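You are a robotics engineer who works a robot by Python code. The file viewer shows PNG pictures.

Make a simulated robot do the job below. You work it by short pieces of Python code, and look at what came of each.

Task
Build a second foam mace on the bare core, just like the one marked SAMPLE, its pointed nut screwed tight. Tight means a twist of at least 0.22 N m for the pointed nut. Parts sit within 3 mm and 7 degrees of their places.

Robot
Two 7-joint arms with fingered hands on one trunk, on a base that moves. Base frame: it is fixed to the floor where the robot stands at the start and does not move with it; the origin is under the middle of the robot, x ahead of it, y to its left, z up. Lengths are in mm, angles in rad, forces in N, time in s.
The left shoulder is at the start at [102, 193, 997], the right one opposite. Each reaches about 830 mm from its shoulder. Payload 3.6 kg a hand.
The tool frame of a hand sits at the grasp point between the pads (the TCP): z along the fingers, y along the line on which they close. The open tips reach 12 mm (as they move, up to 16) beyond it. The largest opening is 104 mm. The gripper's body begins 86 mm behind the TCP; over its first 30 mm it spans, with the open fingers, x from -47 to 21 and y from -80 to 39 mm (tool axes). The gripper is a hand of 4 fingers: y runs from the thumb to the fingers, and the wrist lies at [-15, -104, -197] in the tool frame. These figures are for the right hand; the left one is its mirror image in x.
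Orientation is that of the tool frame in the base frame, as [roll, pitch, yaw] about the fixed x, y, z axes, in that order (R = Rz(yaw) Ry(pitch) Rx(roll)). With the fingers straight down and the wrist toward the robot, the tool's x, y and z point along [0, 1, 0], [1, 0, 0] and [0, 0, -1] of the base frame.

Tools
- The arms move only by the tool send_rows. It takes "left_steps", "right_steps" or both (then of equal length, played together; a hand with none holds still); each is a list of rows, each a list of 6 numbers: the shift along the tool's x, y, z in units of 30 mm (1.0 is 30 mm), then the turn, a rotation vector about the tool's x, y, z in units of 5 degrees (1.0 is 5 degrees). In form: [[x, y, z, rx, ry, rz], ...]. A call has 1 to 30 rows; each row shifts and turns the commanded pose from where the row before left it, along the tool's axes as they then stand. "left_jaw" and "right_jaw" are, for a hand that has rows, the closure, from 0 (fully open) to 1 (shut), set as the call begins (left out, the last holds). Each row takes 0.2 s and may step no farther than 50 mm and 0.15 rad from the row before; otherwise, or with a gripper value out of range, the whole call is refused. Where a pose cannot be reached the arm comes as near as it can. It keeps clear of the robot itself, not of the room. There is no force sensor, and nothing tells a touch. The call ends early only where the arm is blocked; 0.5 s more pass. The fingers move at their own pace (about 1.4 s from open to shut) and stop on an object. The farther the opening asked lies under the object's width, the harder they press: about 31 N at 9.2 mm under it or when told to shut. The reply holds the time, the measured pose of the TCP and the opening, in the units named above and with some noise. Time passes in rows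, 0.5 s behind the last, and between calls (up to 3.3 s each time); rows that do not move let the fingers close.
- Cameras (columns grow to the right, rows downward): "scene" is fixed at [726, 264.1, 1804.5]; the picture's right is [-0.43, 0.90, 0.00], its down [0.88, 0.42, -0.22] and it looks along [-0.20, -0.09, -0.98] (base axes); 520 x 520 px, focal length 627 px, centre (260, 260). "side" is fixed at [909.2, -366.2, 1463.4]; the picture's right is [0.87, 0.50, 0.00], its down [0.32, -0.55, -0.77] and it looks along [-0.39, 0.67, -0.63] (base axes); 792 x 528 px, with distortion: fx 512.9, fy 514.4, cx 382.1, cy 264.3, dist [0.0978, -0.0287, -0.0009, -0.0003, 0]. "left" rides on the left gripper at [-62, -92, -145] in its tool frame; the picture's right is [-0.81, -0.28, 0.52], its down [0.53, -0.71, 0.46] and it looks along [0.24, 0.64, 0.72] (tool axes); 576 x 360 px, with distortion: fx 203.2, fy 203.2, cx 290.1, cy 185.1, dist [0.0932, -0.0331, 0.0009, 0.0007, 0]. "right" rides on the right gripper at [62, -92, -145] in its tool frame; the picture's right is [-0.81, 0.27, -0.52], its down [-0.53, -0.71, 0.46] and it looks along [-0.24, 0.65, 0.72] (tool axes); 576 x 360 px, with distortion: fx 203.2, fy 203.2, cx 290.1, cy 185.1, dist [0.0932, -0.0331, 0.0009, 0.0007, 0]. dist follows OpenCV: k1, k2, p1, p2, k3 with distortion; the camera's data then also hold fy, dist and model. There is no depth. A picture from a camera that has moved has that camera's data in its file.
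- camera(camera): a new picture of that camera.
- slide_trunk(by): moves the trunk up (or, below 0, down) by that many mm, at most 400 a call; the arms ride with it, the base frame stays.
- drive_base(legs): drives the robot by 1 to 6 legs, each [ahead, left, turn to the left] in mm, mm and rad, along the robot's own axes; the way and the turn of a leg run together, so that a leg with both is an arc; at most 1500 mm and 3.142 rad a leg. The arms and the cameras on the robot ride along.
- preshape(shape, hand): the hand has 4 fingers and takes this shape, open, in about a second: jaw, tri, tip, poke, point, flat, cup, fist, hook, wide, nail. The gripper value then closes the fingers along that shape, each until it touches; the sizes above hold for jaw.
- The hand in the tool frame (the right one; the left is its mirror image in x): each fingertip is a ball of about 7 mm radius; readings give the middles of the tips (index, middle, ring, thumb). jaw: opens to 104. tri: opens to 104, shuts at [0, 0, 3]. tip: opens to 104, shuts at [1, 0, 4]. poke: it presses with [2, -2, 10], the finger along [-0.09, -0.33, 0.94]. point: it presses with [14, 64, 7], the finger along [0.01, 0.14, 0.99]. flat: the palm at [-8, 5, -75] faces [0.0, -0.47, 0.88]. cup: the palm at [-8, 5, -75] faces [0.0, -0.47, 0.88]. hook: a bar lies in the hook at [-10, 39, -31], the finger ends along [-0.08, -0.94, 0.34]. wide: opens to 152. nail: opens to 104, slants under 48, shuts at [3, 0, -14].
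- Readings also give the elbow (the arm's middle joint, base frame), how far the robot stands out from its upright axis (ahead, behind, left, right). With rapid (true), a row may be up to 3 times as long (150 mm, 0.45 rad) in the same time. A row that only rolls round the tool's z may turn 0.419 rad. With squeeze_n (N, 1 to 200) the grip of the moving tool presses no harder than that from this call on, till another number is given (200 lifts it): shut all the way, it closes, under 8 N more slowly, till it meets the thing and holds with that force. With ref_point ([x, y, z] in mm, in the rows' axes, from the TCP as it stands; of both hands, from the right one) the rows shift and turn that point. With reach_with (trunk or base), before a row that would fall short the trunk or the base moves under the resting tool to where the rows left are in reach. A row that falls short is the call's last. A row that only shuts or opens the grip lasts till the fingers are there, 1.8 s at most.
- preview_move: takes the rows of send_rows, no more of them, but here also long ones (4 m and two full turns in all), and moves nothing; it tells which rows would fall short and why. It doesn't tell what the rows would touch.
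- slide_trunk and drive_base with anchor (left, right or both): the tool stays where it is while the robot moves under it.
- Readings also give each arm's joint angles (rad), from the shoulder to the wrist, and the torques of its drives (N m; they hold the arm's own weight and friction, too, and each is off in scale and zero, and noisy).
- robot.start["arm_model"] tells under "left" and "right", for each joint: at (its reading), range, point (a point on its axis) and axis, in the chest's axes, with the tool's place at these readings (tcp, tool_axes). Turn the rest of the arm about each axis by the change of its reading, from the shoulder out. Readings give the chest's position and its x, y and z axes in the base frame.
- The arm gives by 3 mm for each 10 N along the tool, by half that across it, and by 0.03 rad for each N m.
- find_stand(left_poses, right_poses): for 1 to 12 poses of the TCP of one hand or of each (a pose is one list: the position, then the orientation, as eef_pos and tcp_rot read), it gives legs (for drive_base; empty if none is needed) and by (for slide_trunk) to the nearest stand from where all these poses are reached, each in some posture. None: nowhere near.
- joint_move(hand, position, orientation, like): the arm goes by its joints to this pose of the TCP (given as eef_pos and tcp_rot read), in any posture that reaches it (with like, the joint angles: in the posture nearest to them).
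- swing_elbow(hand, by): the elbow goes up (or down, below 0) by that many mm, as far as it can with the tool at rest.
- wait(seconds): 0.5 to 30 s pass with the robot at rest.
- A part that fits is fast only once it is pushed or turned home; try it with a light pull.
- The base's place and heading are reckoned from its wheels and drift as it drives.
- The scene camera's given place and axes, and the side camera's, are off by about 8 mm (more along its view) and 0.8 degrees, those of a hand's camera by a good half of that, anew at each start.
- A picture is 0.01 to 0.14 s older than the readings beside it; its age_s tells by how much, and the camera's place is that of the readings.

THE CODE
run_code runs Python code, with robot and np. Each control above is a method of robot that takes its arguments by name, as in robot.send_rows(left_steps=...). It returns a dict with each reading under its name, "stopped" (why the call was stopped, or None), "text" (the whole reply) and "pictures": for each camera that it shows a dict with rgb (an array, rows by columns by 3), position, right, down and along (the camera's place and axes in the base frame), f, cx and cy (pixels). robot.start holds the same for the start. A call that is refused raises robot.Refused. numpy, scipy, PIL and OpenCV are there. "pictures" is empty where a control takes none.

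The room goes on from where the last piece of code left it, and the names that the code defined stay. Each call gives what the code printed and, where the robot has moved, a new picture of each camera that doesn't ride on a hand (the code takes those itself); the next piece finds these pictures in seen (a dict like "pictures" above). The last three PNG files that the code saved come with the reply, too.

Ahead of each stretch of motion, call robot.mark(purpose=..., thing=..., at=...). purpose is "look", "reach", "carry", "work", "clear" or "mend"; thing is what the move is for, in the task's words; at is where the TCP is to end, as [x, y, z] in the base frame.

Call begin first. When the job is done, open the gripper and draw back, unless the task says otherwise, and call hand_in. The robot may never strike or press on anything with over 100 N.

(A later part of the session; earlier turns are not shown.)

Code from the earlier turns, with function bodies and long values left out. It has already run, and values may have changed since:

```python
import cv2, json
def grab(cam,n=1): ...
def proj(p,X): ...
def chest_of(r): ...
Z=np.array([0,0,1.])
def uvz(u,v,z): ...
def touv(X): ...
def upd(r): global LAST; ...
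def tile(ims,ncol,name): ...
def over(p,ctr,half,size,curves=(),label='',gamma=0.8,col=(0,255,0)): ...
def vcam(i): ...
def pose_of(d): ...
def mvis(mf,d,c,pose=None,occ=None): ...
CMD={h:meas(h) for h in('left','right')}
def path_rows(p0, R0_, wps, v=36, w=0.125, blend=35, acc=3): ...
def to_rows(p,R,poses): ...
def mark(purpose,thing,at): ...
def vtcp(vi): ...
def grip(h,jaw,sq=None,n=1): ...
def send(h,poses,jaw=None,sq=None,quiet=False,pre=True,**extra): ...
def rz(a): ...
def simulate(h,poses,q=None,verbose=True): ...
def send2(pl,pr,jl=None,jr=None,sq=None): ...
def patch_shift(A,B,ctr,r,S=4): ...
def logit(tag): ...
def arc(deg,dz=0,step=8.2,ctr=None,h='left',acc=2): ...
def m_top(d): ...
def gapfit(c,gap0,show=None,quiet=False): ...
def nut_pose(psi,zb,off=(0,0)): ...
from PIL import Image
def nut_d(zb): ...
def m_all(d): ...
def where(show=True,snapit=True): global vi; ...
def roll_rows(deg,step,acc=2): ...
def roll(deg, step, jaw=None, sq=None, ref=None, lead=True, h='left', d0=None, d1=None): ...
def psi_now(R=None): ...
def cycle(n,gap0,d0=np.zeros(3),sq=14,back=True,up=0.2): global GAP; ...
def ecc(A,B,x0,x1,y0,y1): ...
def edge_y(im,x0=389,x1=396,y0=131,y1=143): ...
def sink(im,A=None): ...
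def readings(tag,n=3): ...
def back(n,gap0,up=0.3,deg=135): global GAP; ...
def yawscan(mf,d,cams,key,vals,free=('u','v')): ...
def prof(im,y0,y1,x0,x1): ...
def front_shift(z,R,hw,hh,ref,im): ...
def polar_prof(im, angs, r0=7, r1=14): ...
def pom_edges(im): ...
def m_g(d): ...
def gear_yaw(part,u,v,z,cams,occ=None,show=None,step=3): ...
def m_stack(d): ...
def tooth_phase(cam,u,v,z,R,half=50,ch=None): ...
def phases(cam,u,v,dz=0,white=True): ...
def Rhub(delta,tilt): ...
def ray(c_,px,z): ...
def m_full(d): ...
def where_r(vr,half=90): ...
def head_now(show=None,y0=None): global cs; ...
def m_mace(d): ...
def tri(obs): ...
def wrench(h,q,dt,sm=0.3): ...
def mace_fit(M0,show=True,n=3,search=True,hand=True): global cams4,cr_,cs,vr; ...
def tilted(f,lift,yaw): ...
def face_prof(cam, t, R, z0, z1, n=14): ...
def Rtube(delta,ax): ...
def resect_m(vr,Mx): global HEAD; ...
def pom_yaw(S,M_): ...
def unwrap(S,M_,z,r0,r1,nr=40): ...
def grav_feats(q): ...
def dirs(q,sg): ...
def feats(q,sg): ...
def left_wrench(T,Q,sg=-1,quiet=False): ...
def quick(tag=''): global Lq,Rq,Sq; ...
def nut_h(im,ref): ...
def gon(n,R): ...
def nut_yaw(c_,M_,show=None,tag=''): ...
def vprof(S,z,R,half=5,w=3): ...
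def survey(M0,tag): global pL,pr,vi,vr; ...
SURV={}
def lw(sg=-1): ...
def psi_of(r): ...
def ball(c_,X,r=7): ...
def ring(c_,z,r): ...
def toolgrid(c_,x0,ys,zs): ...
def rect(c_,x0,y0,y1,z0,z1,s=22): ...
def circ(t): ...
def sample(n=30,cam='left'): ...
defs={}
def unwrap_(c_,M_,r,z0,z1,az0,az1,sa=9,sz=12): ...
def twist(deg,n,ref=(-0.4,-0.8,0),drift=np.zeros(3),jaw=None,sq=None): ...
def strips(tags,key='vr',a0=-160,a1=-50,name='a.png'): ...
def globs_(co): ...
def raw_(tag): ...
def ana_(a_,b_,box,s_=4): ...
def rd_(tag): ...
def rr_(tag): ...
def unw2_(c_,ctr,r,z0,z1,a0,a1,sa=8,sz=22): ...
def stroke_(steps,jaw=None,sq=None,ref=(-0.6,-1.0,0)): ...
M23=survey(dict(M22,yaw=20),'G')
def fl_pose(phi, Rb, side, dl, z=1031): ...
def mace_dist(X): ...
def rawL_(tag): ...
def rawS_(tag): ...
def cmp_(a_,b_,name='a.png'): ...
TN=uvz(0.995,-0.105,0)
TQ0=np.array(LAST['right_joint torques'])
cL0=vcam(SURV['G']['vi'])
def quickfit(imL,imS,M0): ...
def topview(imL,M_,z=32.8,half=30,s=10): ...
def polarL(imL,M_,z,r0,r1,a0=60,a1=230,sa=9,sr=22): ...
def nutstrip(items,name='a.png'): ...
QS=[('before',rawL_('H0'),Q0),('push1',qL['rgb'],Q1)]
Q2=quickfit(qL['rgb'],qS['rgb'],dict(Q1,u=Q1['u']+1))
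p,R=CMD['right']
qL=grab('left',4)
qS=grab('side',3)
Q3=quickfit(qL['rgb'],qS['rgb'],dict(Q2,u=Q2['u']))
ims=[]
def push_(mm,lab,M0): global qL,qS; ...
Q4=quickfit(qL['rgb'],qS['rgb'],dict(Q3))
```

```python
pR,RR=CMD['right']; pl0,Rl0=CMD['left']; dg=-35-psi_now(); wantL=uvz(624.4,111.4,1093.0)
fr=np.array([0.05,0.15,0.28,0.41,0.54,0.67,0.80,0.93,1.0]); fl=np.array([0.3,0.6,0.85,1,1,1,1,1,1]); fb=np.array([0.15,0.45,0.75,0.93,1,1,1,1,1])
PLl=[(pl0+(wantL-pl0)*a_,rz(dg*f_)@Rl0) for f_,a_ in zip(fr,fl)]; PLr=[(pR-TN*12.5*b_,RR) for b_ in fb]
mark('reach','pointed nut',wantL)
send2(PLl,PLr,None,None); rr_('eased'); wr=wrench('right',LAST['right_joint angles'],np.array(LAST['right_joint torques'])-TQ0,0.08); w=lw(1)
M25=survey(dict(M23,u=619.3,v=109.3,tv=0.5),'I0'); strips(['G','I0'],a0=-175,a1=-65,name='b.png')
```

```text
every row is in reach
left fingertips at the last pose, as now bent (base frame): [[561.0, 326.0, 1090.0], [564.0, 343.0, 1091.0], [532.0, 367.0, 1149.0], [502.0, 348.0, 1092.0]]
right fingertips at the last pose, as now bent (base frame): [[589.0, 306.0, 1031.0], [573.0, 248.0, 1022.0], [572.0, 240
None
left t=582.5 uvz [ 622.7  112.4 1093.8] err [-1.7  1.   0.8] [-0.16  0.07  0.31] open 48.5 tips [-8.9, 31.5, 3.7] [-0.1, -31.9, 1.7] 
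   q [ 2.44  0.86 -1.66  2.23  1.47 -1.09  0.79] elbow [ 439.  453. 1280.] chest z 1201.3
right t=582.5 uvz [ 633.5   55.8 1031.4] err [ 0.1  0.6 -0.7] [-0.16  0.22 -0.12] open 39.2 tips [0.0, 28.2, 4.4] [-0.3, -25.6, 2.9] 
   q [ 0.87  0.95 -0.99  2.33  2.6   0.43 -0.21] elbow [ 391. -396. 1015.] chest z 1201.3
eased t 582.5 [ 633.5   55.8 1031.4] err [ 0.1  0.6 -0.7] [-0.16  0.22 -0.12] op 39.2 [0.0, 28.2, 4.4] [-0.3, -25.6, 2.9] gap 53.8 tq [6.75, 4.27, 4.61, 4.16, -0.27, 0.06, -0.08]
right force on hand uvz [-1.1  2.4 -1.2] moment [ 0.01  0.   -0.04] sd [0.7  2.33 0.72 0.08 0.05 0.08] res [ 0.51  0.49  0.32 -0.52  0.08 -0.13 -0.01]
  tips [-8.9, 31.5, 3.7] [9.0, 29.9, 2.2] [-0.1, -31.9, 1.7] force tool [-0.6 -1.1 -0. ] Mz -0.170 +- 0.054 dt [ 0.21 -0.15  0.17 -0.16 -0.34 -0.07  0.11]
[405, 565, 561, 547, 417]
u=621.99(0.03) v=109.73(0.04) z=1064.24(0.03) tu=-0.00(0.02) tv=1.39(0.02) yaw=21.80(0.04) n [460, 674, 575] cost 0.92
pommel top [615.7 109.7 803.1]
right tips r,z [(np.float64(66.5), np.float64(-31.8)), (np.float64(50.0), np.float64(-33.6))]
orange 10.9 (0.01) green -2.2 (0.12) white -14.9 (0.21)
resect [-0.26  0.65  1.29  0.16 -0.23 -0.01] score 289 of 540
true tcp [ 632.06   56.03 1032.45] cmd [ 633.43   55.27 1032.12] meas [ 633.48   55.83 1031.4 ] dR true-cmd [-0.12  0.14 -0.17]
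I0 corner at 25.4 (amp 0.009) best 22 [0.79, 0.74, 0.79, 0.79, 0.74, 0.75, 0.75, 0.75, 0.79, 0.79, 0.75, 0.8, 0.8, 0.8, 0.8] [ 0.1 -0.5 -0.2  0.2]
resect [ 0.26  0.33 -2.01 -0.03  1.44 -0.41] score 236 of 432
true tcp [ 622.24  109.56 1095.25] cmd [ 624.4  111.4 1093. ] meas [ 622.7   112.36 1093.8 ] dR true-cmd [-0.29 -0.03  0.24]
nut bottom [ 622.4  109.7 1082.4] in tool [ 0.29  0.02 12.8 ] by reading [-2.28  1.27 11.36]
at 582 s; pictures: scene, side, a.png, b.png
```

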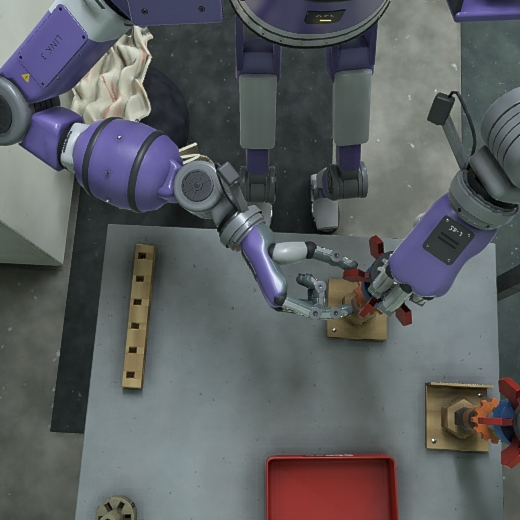

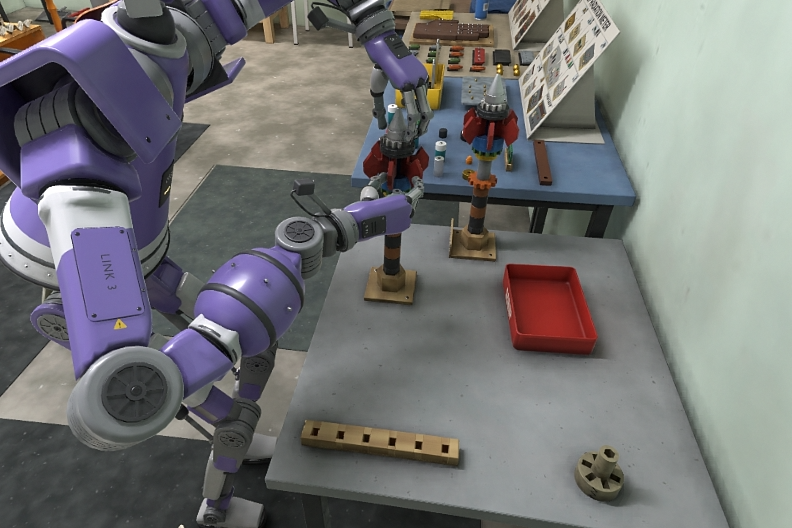

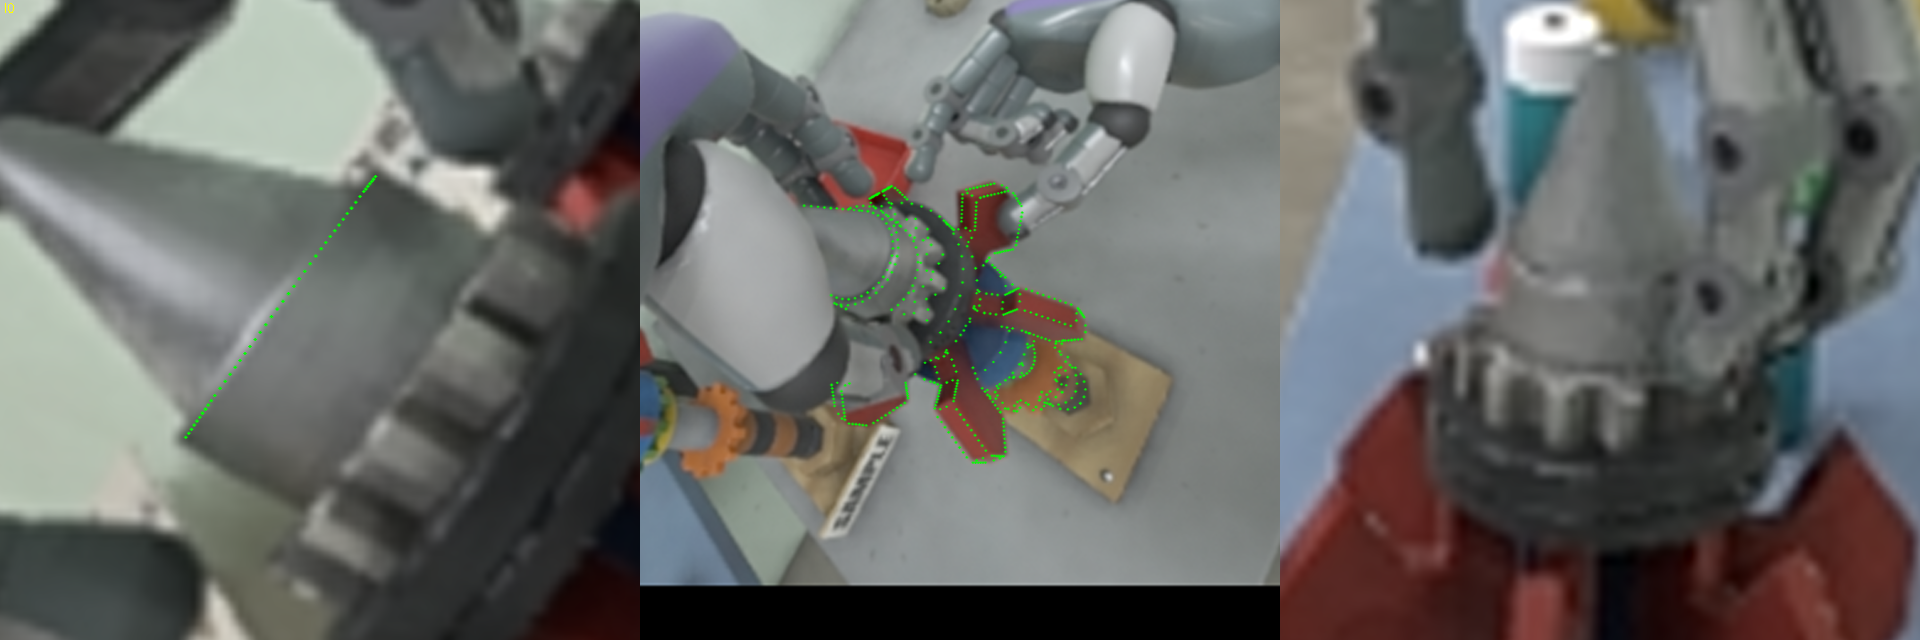

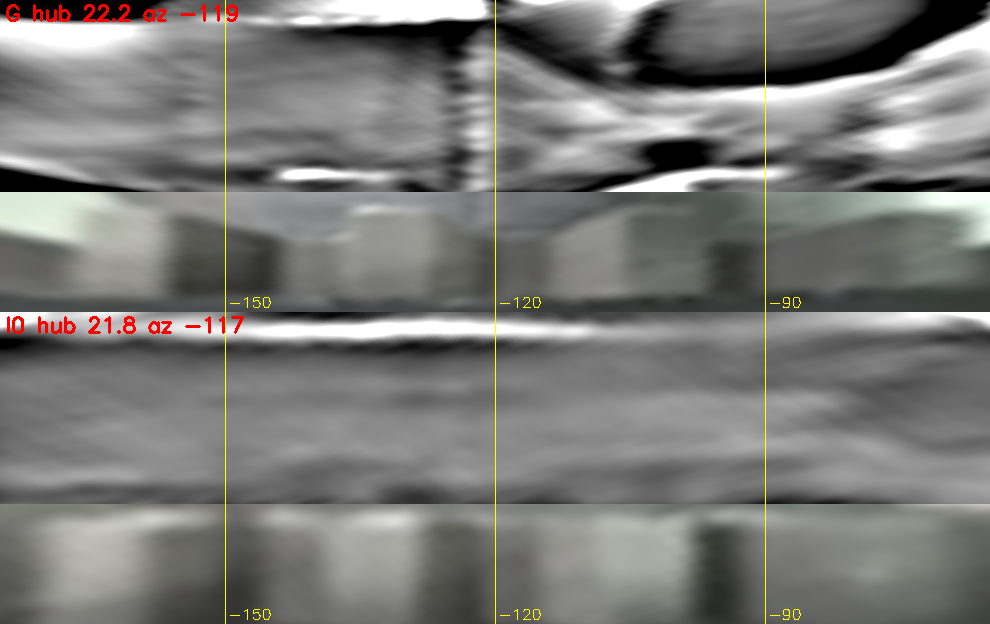

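```python
pR,RR=CMD['right']; pl0,Rl0=CMD['left']
mark('reach','pointed nut',pl0+uvz(-2.6,0,0))
send2([(pl0+uvz(-2.6,0,0)*a_,Rl0) for a_ in (0.5,1)],[(pR+TN*2*a_,RR) for a_ in (0.3,1)],None,0.55,sq=1.5); rr_('relaxed')
wr=wrench('right',LAST['right_joint angles'],np.array(LAST['right_joint torques'])-TQ0,0.08)
M26=survey(dict(M25,u=619,tv=0.7),'I1')
S=SURV['I1']; tt,Rt=vtcp(S['vr']); b_=tt+Rt@np.array(LAST['right_fingertips'][3]); t_,R_=pose_of(dict(M26,yaw=M26['yaw']-120)); print('thumb in flange frame',((b_-t_)@R_).round(1))
```

```text
every row is in reach
left fingertips at the last pose, as now bent (base frame): [[559.0, 325.0, 1090.0], [562.0, 343.0, 1091.0], [529.0, 366.0, 1149.0], [499.0, 347.0, 1092.0]]
right fingertips at the last pose, as now bent (base frame): [[591.0, 307.0, 1031.0], [575.0, 249.0, 1022.0], [574.0, 240
None
left t=583.3 uvz [ 621.5  110.5 1094.2] err [-0.3 -0.9  1.2] [-0.16  0.07  0.31] open 48.5 tips [-8.9, 31.5, 3.7] [-0.1, -31.9, 1.7] 
   q [ 2.44  0.86 -1.66  2.25  1.47 -1.09  0.8 ] elbow [ 440.  453. 1278.] chest z 1201.3
right t=583.3 uvz [ 634.4   55.4 1031.1] err [-1.1  0.3 -1. ] [-0.16  0.22 -0.  ] open 45.8 tips [0.6, 31.6, 4.1] [0.3, -30.9, 2.8] 
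   q [ 0.87  0.95 -0.99  2.33  2.6   0.42 -0.21] elbow [ 397. -397. 1012.] chest z 1201.3
relaxed t 583.3 [ 634.4   55.4 1031.1] err [-1.1  0.3 -1. ] [-0.16  0.22 -0.  ] op 45.8 [0.6, 31.6, 4.1] [0.3, -30.9, 2.8] gap 62.5 tq [6.03, 2.82, 4.45, 4.8, -0.32, -0.21, -0.13]
right force on hand uvz [-1.5 -1.2 -1. ] moment [ 0.01  0.02 -0.02] sd [0.7  2.33 0.72 0.08 0.05 0.08] res [-0.27  0.01  0.6  -0.29  0.01 -0.07 -0.01]
[420, 576, 581, 582, 373]
u=619.92(0.03) v=109.47(0.04) z=1062.97(0.03) tu=0.34(0.03) tv=0.72(0.02) yaw=22.32(0.04) n [474, 705, 556] cost 0.98
pommel top [616.6 111.  801.8]
right tips r,z [(np.float64(71.0), np.float64(-30.3)), (np.float64(50.7), np.float64(-31.6))]
orange -11.3 (0.02) green 1.4 (0.14) white 14.0 (0.32)
resect [-0.07  0.27  0.25 -0.7  -1.21 -0.34] score 283 of 523
true tcp [ 634.38   55.55 1030.94] cmd [ 635.42   55.06 1032.12] meas [ 634.37   55.35 1031.1 ] dR true-cmd [-0.18  0.08 -0.1 ]
I1 corner at 2.1 (amp 0.000) best 8 [0.85, 0.85, 0.85, 0.85, 0.85, 0.85, 0.85, 0.85, 0.85, 0.85, 0.85, 0.85, 0.85, 0.85, 0.85] [ 0.5 -0.3 -0.3  0.1]
resect [ 1.21  1.14 -0.13 -0.23 -0.49  0.42] score 235 of 435
true tcp [ 619.84  108.88 1092.81] cmd [ 621.8  111.4 1093. ] meas [ 621.49  110.48 1094.2 ] dR true-cmd [-0.16 -0.08  0.29]
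nut bottom [ 620.1  109.4 1081.2] in tool [ 0.59 -0.05 11.63] by reading [-1.64 -0.47 13.03]
thumb in flange frame [ 49.7  -9.  -31.8]
at 583 s; pictures: scene, side, a.png
```

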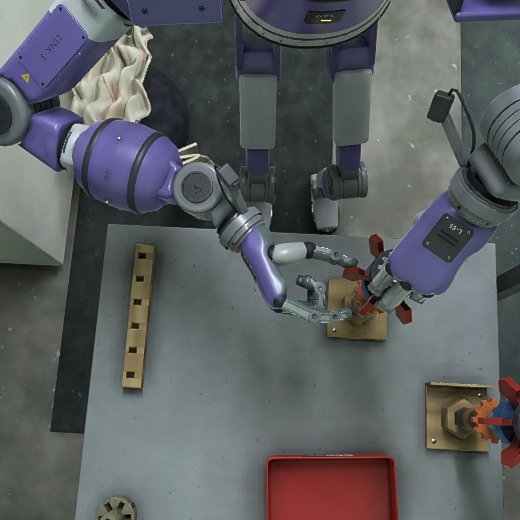

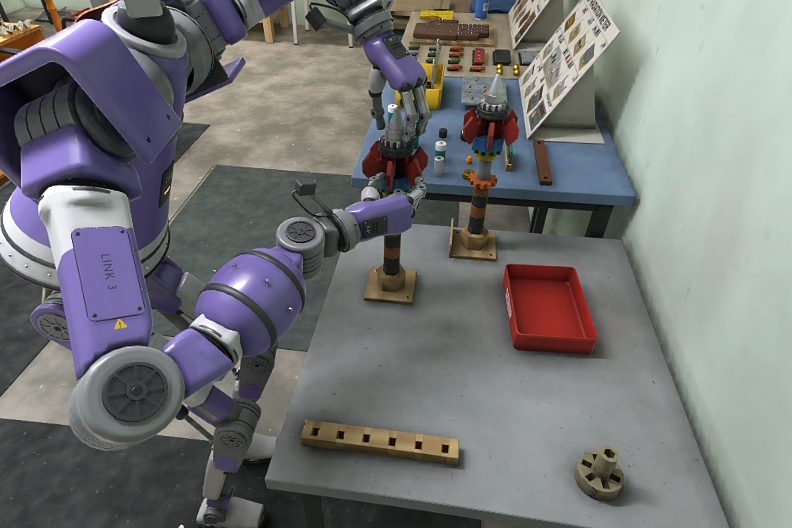

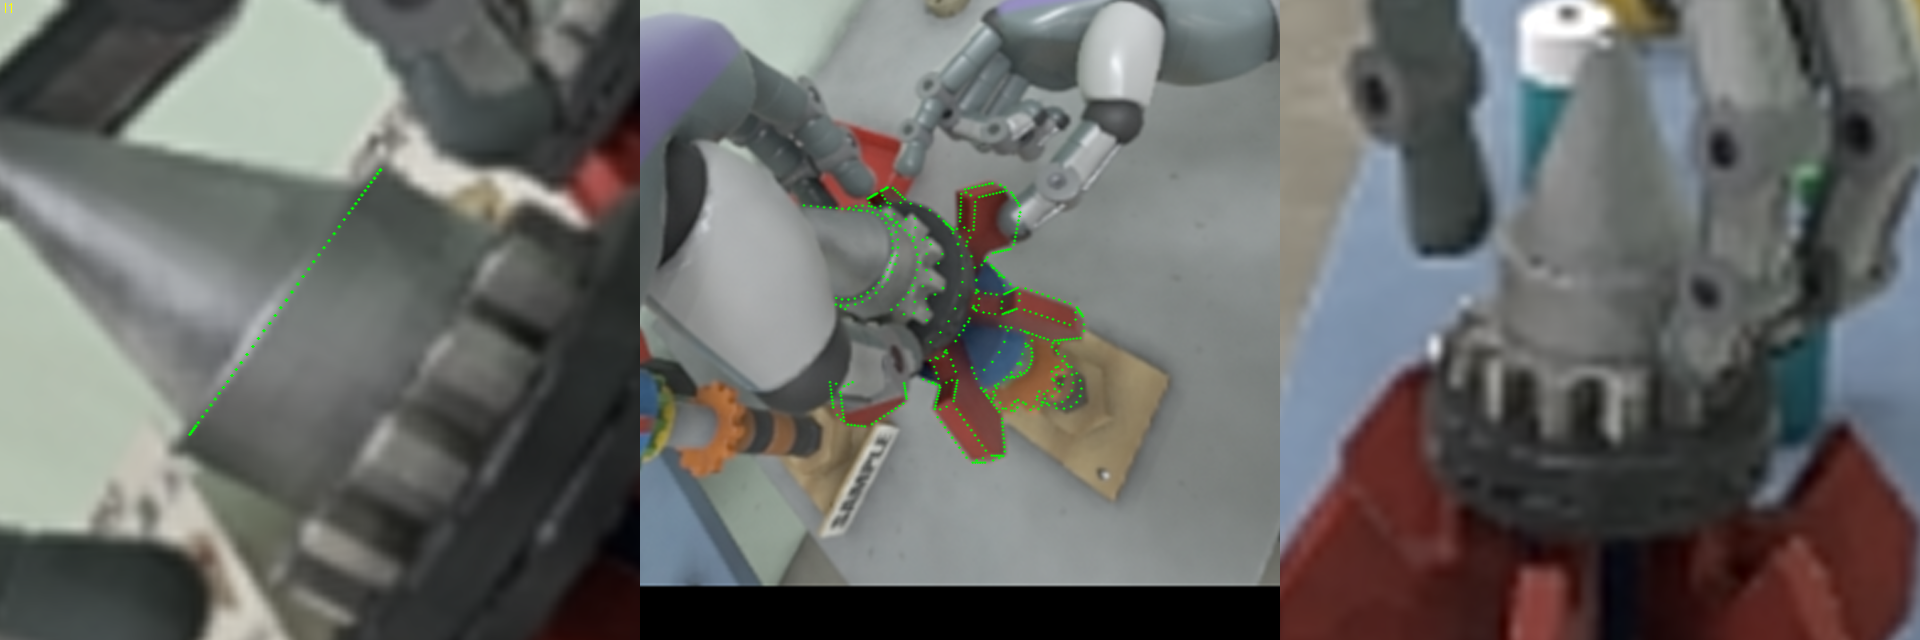

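```python
p,R=CMD['left']; d0=R@np.array([0.6,0.6,0.2])
steps=[(0,d0),(0,uvz(-1.3,0.4,-0.1)),(-12,uvz(-0.8,0.3,-0.1)),(-20,uvz(-0.6,0.35,-0.2)),(-20,uvz(-0.55,0.3,-0.2)),(-15,uvz(-0.35,0.3,-0.2))]
mark('work','pointed nut',uvz(618.2,112.2,1092))
rI=stroke_(steps,0.79,13)
grip('left',0.54); rO=LAST; LAST=rI; rd_('spun'); rr_('spun'); LAST=rO; rd_('open'); rr_('open')
qS=grab('side',2); Image.fromarray(over(qS,(394,170),110,900,[],gamma=0.8)).save('a.png')
```

```text
left t=587.3 uvz [ 616.6  111.3 1093.4] err [-1.6 -0.9  1.4] [-0.42  0.38  0.39] open 48.1 tips [-8.0, 30.9, 3.6] [0.2, -31.9, 3.0] 
   q [ 2.18  0.76 -1.47  1.81  2.2  -1.28 -0.81] elbow [ 475.  434. 1234.] chest z 1201.6
spun t 585.6 [ 618.9  111.3 1094.1] lag 1.02 R 21.6 [-4.6  1.3] op 27.9 [-7.7, 22.7, 4.3] [10.0, 17.2, 3.1] [-7.0, -20.2, 1.9]
force tool [ 5.5 -0.2 -0.9] Mz 0.429 +- 0.054 dt [-1.23 -0.95 -0.64  1.67  0.97 -1.13 -0.12]
spun t 585.6 [ 632.9   56.8 1031.8] err [-2.5  1.8 -0.3] [-0.18  0.28  0.05] op 50.6 [0.6, 31.6, 4.1] [-0.7, -36.3, 2.9] gap 67.9 tq [6.39, 3.82, 5.21, 2.72, -0.39, 0.96, -0.07]
open t 587.3 [ 616.6  111.3 1093.4] lag 0.39 R 32.0 [0.7 0.1] op 48.1 [-8.0, 30.9, 3.6] [8.6, 31.1, 4.2] [0.2, -31.9, 3.0]
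force tool [-0.3  0.1 -0.6] Mz -0.058 +- 0.054 dt [-0.08 -0.14 -0.2  -0.11 -0.13  0.    0.03]
open t 587.3 [ 635.7   54.3 1030.5] err [ 0.2 -0.8 -1.6] [-0.16  0.2  -0.06] op 45.2 [0.6, 31.6, 4.1] [-0.3, -29.8, 2.5] gap 61.4 tq [5.79, 3.31, 4.53, 4.75, -0.32, -0.24, -0.1]
at 587 s; pictures: scene, side, a.png
```

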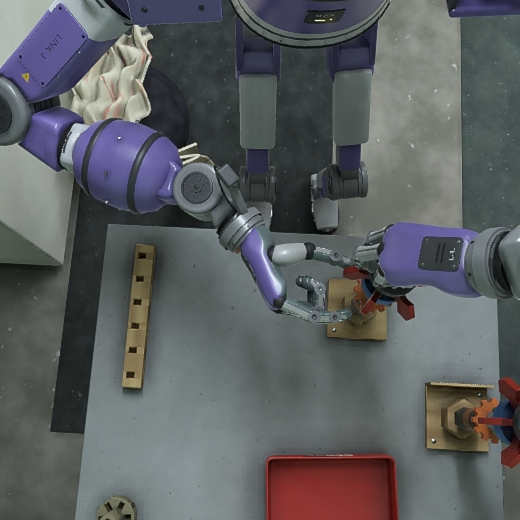

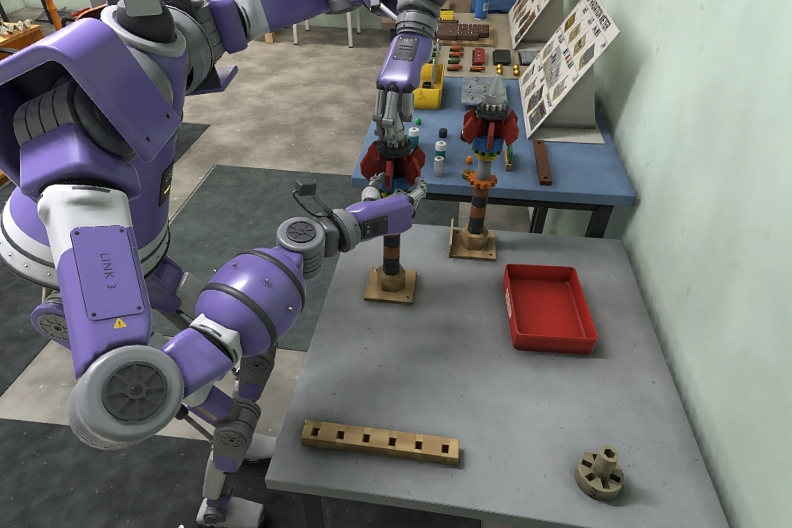

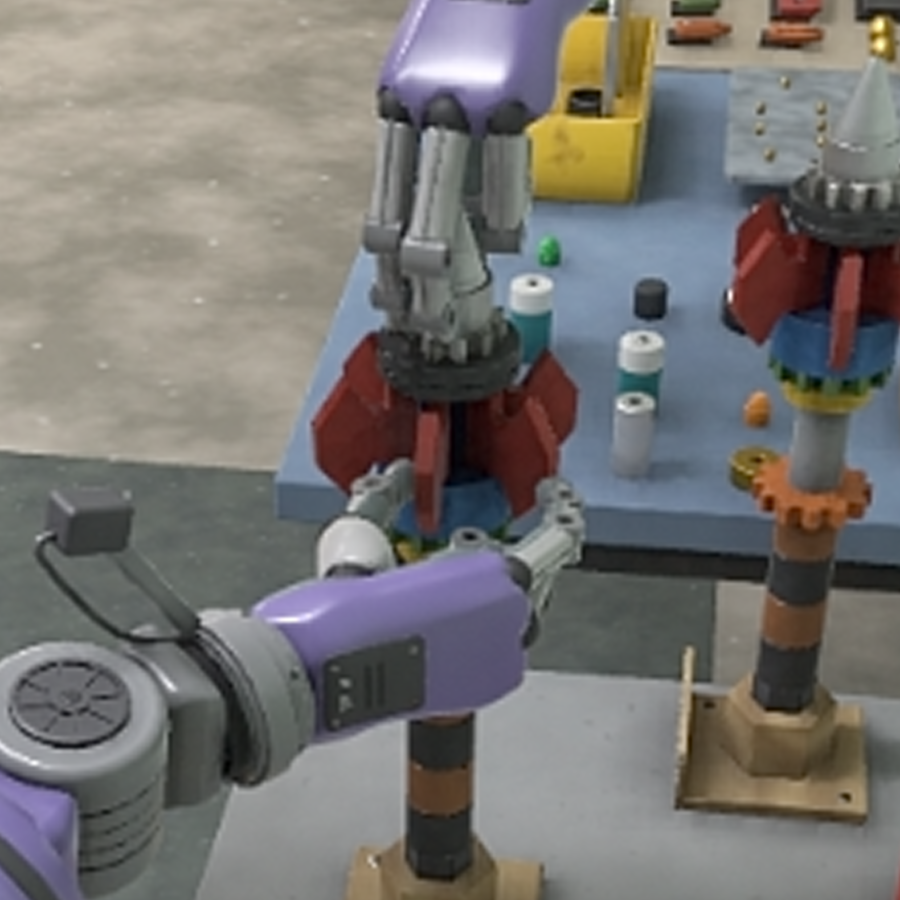

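```python
M27=survey(dict(M26,u=615,tv=-0.2,yaw=27),'J')
ims=[]
for tag in ['G','J']:
    S=SURV[tag]; cLx=vcam(S['vi']); keep_=cL0; cL0=cLx
    im=np.vstack([polarL(cLx['rgb'],S['M'],32.8,14,20),polarL(cLx['rgb'],S['M'],17.9,18,26,sr=14)]); cL0=keep_
    im=np.clip((im-50)*1.6,0,255).astype(np.uint8).copy()
    for a_ in range(60,230,30): cv2.line(im,((a_-60)*9,0),((a_-60)*9,im.shape[0]),(255,255,0),1); cv2.putText(im,str(a_),((a_-60)*9+3,im.shape[0]-5),cv2.FONT_HERSHEY_SIMPLEX,0.5,(255,255,0),1)
    cv2.putText(im,'%s hub %.1f'%(tag,S['M']['yaw']),(5,20),cv2.FONT_HERSHEY_SIMPLEX,0.7,(255,0,0),2); ims.append(im)
tile(ims,1,'b.png')
S=SURV['J']; tt,Rt=vtcp(S['vr']); b_=tt+Rt@np.array(LAST['right_fingertips'][3]); t_,R_=pose_of(dict(M27,yaw=M27['yaw']-120)); print('thumb in flange frame',((b_-t_)@R_).round(1))
```

```text
[464, 588, 586, 570, 381]
u=615.54(0.03) v=110.44(0.05) z=1062.78(0.03) tu=-0.03(0.03) tv=-0.08(0.02) yaw=25.09(0.05) n [412, 669, 518] cost 0.90
pommel top [615.9 110.3 801.6]
right tips r,z [(np.float64(75.9), np.float64(-31.7)), (np.float64(51.4), np.float64(-32.7))]
orange -1.4 (0.04) green 9.3 (0.19) white -12.7 (0.18)
resect [-0.32  0.3   1.23 -0.68 -0.87 -0.24] score 255 of 487
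true tcp [ 635.53   56.21 1031.04] cmd [ 635.42   55.06 1032.12] meas [ 635.66   54.28 1030.5 ] dR true-cmd [-0.18  0.09 -0.12]
J corner at 1.2 (amp 0.004) best 0 [0.71, 0.71, 0.7, 0.7, 0.7, 0.7, 0.7, 0.68, 0.68, 0.7, 0.7, 0.69, 0.7, 0.7, 0.7] [-3.3  1.9  1.1 -0.2]
resect [ 1.23 -1.77  0.61  0.75 -2.38 -0.79] score 260 of 474
true tcp [ 614.42  109.88 1094.25] cmd [ 618.25  112.18 1092.  ] meas [ 616.63  111.3  1093.4 ] dR true-cmd [-0.68  0.3   0.38]
nut bottom [ 615.5  110.4 1081. ] in tool [ 1.   -0.94 13.24] by reading [-0.86  0.95 12.42]
thumb in flange frame [ 49.2  -5.2 -32.3]
at 587 s; pictures: a.png, b.png
```

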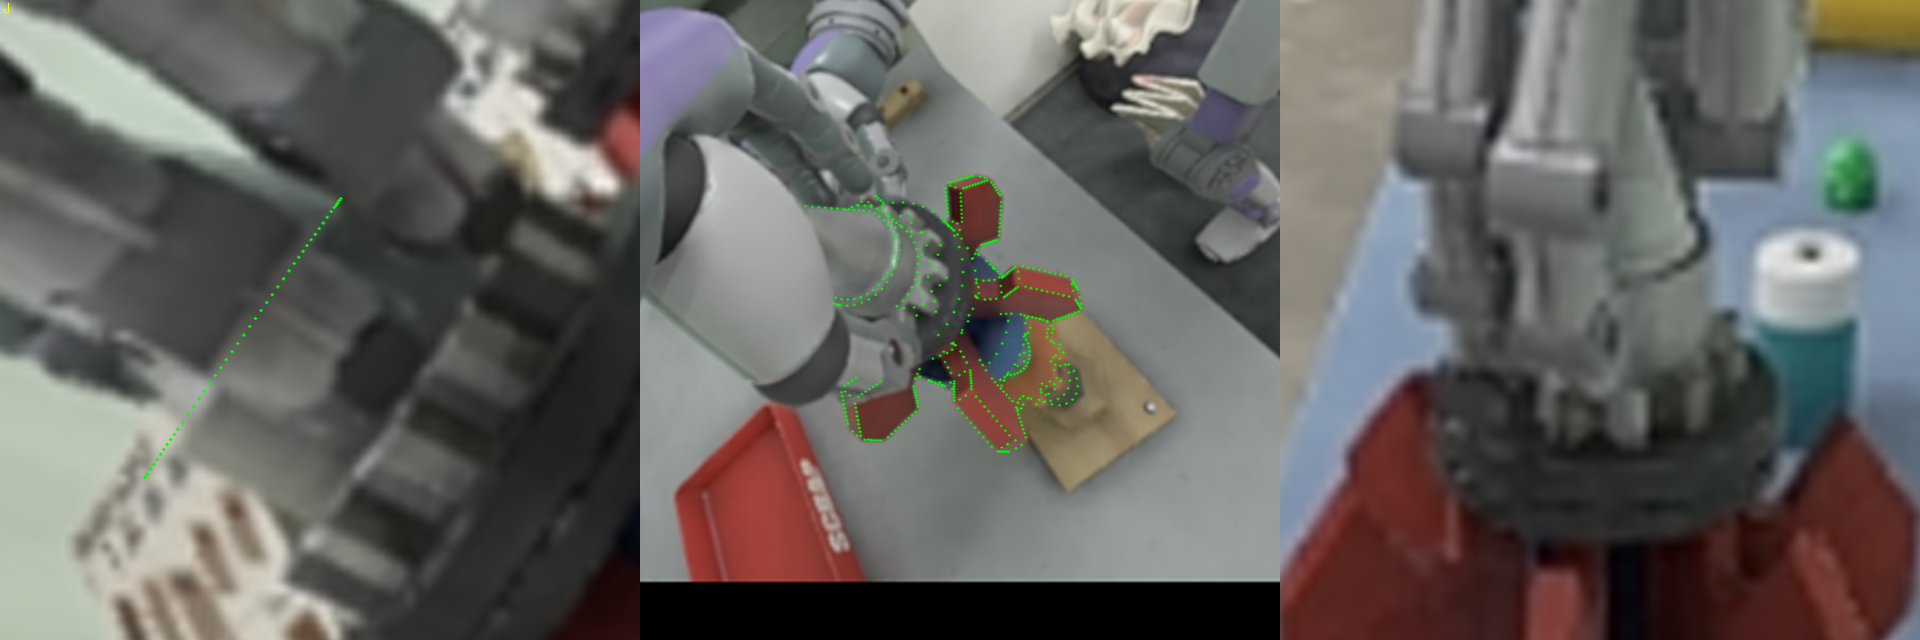

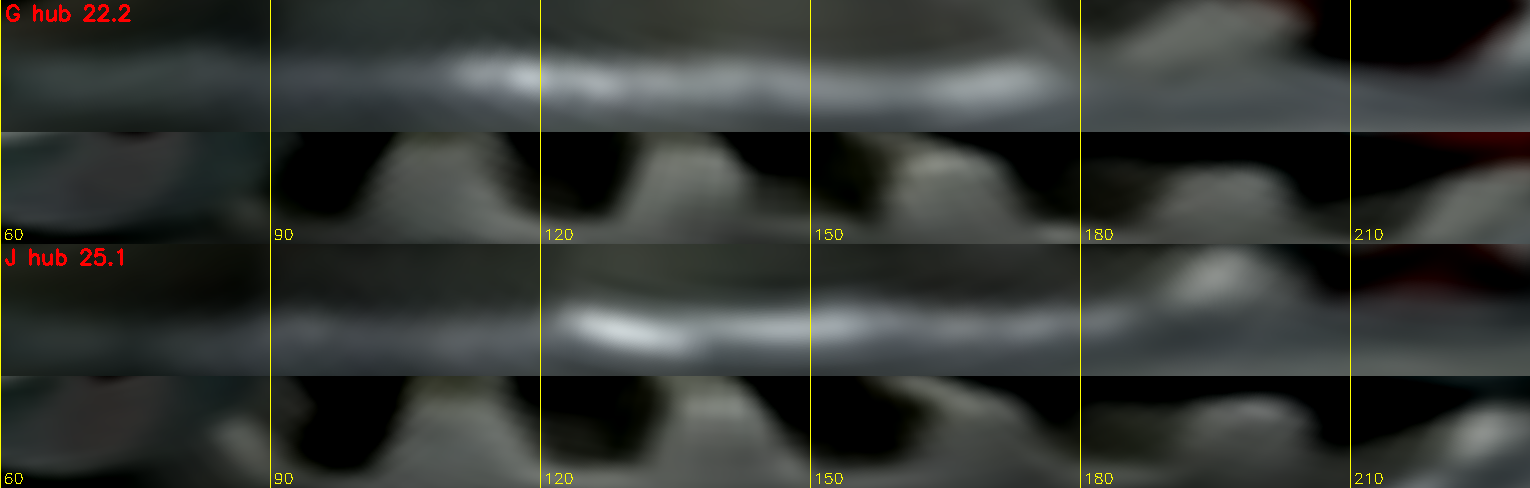

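```python
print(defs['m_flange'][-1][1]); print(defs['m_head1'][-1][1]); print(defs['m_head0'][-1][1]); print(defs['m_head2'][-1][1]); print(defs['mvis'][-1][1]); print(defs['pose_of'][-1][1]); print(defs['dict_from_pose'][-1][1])
S=SURV['J']; ims=[]; t_,R_=pose_of(dict(M27,yaw=M27['yaw']-120)); X=t_+R_@np.array([40,0,-31.])
for c_,half in ((vcam(S['vr']),60),(S['side'],30),(S['scene'],34)):
    x=mvis(m_mace,M27,c_); ims.append(over(c_,proj(c_,X)[0],half,640,[x[2][x[4]]],gamma=0.55))
tile(ims,3,'a.png')
```

```text
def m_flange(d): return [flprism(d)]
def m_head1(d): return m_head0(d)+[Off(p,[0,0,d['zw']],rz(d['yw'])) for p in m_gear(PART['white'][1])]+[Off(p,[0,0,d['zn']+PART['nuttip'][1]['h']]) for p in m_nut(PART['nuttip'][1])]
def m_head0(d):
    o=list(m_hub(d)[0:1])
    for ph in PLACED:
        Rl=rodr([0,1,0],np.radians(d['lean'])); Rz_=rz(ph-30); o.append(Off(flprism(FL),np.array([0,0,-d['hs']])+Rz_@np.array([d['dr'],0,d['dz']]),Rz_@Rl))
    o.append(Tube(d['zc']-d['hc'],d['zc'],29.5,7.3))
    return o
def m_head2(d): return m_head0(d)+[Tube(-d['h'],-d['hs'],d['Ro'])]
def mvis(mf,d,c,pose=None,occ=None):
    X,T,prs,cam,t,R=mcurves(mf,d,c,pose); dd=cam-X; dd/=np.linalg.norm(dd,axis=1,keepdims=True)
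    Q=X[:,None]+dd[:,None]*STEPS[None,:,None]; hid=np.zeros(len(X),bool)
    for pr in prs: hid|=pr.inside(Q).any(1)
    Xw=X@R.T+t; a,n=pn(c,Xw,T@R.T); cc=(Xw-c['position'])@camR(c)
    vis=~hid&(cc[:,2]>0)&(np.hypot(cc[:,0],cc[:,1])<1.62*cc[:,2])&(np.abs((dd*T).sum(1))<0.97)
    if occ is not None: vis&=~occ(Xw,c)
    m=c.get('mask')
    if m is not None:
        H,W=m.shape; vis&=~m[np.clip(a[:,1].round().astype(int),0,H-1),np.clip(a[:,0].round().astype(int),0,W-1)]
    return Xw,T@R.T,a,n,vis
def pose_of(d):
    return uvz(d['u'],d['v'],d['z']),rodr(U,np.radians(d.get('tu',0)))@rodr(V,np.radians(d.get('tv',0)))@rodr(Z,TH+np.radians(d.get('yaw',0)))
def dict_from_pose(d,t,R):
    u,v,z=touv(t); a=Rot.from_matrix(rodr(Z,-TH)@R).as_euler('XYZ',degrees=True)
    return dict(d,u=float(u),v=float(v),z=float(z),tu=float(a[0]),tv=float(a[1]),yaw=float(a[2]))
at 587 s; pictures: a.png
```

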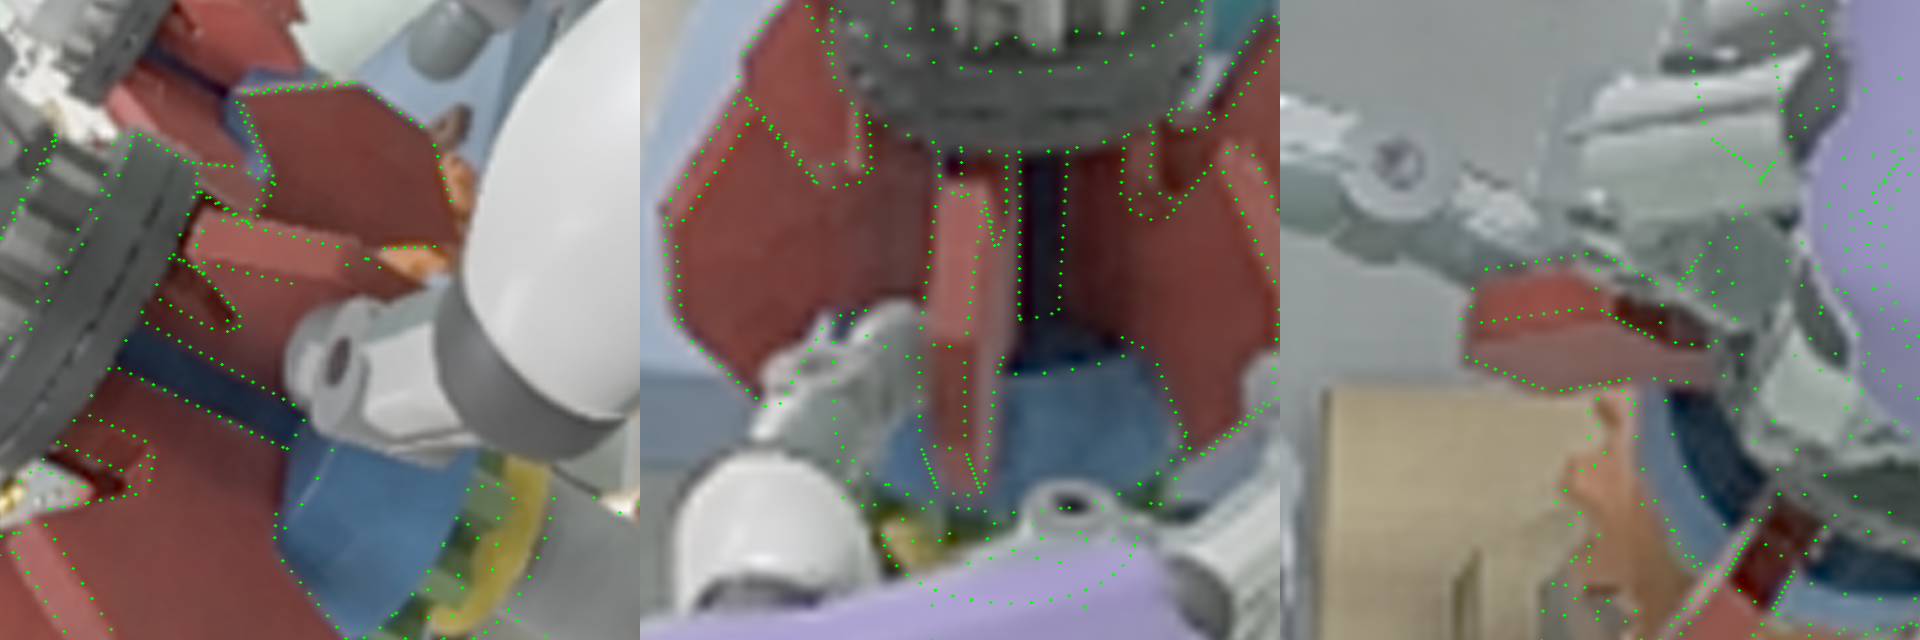

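```python
pR,RR=CMD['right']; pl0,Rl0=CMD['left']; CH=chest_of(LAST)
endL=uvz(575,215,1205)
PLl=path_rows(pl0,Rl0,[(pl0+Z*95,Rl0),(endL,rz(25)@Rl0)],v=24,blend=30,acc=3); simulate('left',PLl); print([touv(x[0]).round(0).tolist() for x in PLl])
for endR,dg in ((uvz(640,-95,975),-25),(uvz(620,-90,960),-35),(uvz(650,-110,950),-40)):
    PLr=path_rows(pR,RR,[(pR-TN*5-RR[:,2]*45,rz(-3)@RR),(endR,rz(dg)@RR)],v=20,blend=18,acc=3); simulate('right',PLr); print(len(PLr))
    print(robot.preview_move(right_steps=to_rows(pR,RR,PLr))['text'][:120])
print([touv(x[0]).round(0).tolist() for x in PLr])
```

```text
end q [ 2.46  1.09 -1.39  1.92  2.27 -1.43 -0.44] elbow [ 379.  495. 1268.] min margin 0.51 err 0.0 torso 345 clear [-27. 106. 327.]
[[618.0, 112.0, 1100.0], [618.0, 112.0, 1115.0], [618.0, 112.0, 1138.0], [618.0, 112.0, 1161.0], [616.0, 118.0, 1179.0], [610.0, 132.0, 1190.0], [602.0, 152.0, 1194.0], [593.0, 173.0, 1198.0], [584.0, 194.0, 1201.0], [578.0, 208.0, 1204.0], [575.0, 215.0, 1205.0]]
end q [ 0.13  1.05 -0.46  2.33  1.98  0.58  0.27] elbow [ 270. -428. 1026.] min margin 0.13 err 0.0 torso 371 clear [  2. 177. 158.]
11
every row is in reach
right fingertips at the last pose, as now bent (base frame): [[658.0, 157.0, 974.0], [616.0, 112.0
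end q [ 0.12  0.94 -0.61  2.37  1.94  0.83  0.12] elbow [ 255. -408.  998.] min margin 0.10 err 0.0 torso 326 clear [  2. 177. 143.]
11
every row is in reach
right fingertips at the last pose, as now bent (base frame): [[637.0, 149.0, 959.0], [588.0, 112.0
end q [ 0.18  0.9  -0.59  2.29  1.99  0.85  0.11] elbow [ 263. -399.  987.] min margin 0.12 err 0.0 torso 348 clear [  2. 177. 133.]
12
every row is in reach
right fingertips at the last pose, as now bent (base frame): [[672.0, 139.0, 948.0], [619.0, 107.0
[[634.0, 49.0, 1032.0], [631.0, 36.0, 1032.0], [628.0, 18.0, 1031.0], [628.0, 0.0, 1025.0], [631.0, -15.0, 1014.0], [634.0, -31.0, 1004.0], [637.0, -47.0, 993.0], [640.0, -63.0, 982.0], [644.0, -78.0, 971.0], [647.0, -94.0, 961.0], [649.0, -105.0, 954.0], [650.0, -110.0, 950.0]]
at 587 s; pictures: scene, side
```

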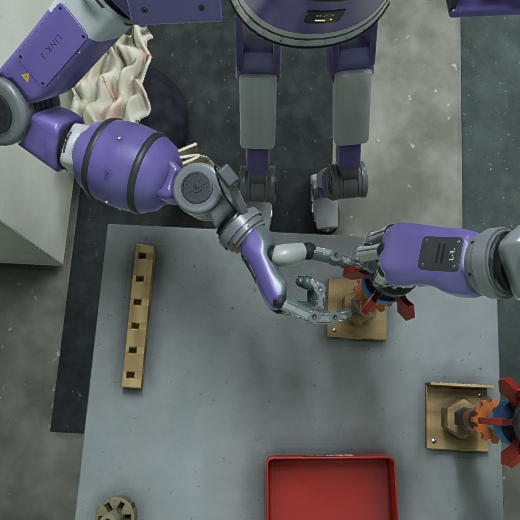

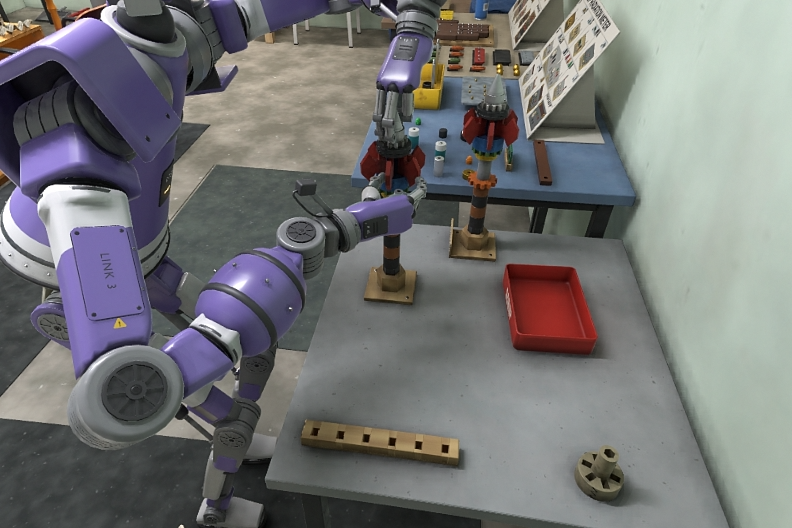

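```python
pR,RR=CMD['right']; pl0,Rl0=CMD['left']; dg=-35-psi_now(); wantL=uvz(620.4,112.1,1093.0)
fr=np.array([0.06,0.18,0.305,0.43,0.555,0.68,0.805,0.93,1.0])
PLl=[(pl0+(wantL-pl0)*f_,rz(dg*f_)@Rl0) for f_ in fr]; PLr=[(pR+TN*1.8*f_,RR) for f_ in fr]
mark('reach','pointed nut',wantL)
send2(PLl,PLr,None,None); rr_('steady'); wr=wrench('right',LAST['right_joint angles'],np.array(LAST['right_joint torques'])-TQ0,0.08)
M28=survey(dict(M27,u=617.5,tv=0.3),'K0')
def nutpolar(tags,name='b.png'):
    global cL0
    ims=[]
    for tag in tags:
        S=SURV[tag]; cLx=vcam(S['vi']); keep_=cL0; cL0=cLx
        im=np.vstack([polarL(cLx['rgb'],S['M'],32.8,14,20,a0=75,a1=255),polarL(cLx['rgb'],S['M'],17.9,18,26,a0=75,a1=255,sr=14)]); cL0=keep_
        im=np.clip((im-50)*1.6,0,255).astype(np.uint8).copy()
        for a_ in range(90,255,30): cv2.line(im,((a_-75)*9,0),((a_-75)*9,im.shape[0]),(255,255,0),1); cv2.putText(im,str(a_),((a_-75)*9+3,im.shape[0]-5),cv2.FONT_HERSHEY_SIMPLEX,0.5,(255,255,0),1)
        cv2.putText(im,'%s hub %.1f'%(tag,S['M']['yaw']),(5,20),cv2.FONT_HERSHEY_SIMPLEX,0.7,(255,0,0),2); ims.append(im)
    tile(ims,1,name)
nutpolar(['I1','J','K0'])
```

```text
every row is in reach
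left fingertips at the last pose, as now bent (base frame): [[558.0, 326.0, 1090.0], [561.0, 343.0, 1090.0], [528.0, 367.0, 1149.0], [498.0, 347.0, 1091.0]]
right fingertips at the last pose, as now bent (base frame): [[596.0, 308.0, 1031.0], [576.0, 249.0, 1022.0], [576.0, 241
None
left t=589.7 uvz [ 618.4  111.7 1093.3] err [-2.  -0.4  0.3] [-0.45  0.06  0.65] open 48.1 tips [-8.0, 30.9, 3.6] [0.2, -31.9, 3.0] 
   q [ 2.45  0.87 -1.68  2.25  1.48 -1.08  0.81] elbow [ 438.  453. 1283.] chest z 1200.0
right t=589.7 uvz [ 638.2   55.8 1032.2] err [1.  0.9 0.1] [-0.16  0.2   0.05] open 46.5 tips [0.6, 31.6, 4.1] [-0.3, -31.2, 3.0] 
   q [ 0.89  0.94 -0.99  2.32  2.61  0.42 -0.21] elbow [ 396. -394. 1013.] chest z 1200.0
steady t 589.7 [ 638.2   55.8 1032.2] err [1.  0.9 0.1] [-0.16  0.2   0.05] op 46.5 [0.6, 31.6, 4.1] [-0.3, -31.2, 3.0] gap 62.8 tq [6.08, 3.14, 4.04, 4.72, -0.28, -0.18, -0.15]
right force on hand uvz [-1.1 -0.7 -0.5] moment [ 0.01  0.02 -0.02] sd [0.7  2.31 0.72 0.08 0.05 0.08] res [ 0.01  0.12  0.37 -0.23  0.03 -0.06 -0.01]
[456, 616, 616, 594, 367]
u=616.40(0.03) v=111.76(0.04) z=1062.45(0.03) tu=-0.06(0.03) tv=0.38(0.02) yaw=24.74(0.04) n [458, 662, 559] cost 0.87
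pommel top [614.7 111.5 801.3]
right tips r,z [(np.float64(77.1), np.float64(-29.3)), (np.float64(50.4), np.float64(-30.8))]
orange 1.2 (0.05) green 11.6 (0.18) white -11.3 (0.34)
resect [-0.16 -0.26  0.46 -1.26 -0.22 -0.61] score 286 of 529
true tcp [ 636.32   56.46 1031.54] cmd [ 637.21   54.87 1032.12] meas [ 638.24   55.8  1032.2 ] dR true-cmd [-0.11  0.26  0.01]
K0 corner at 20.9 (amp 0.001) best 20 [0.79, 0.78, 0.78, 0.78, 0.78, 0.78, 0.79, 0.79, 0.79, 0.79, 0.79, 0.79, 0.79, 0.79, 0.79] [-0.2 -0.4  0.1  0.2]
resect [ 2.39  1.26 -1.25  0.63  1.14 -1.06] score 228 of 432
true tcp [ 617.73  111.31 1093.96] cmd [ 620.4  112.1 1093. ] meas [ 618.44  111.74 1093.3 ] dR true-cmd [-0.59  0.09  0.63]
nut bottom [ 616.5  111.8 1080.7] in tool [-0.18 -1.33 13.29] by reading [-0.97 -1.65 12.64]
at 590 s; pictures: scene, side, a.png, b.png
```

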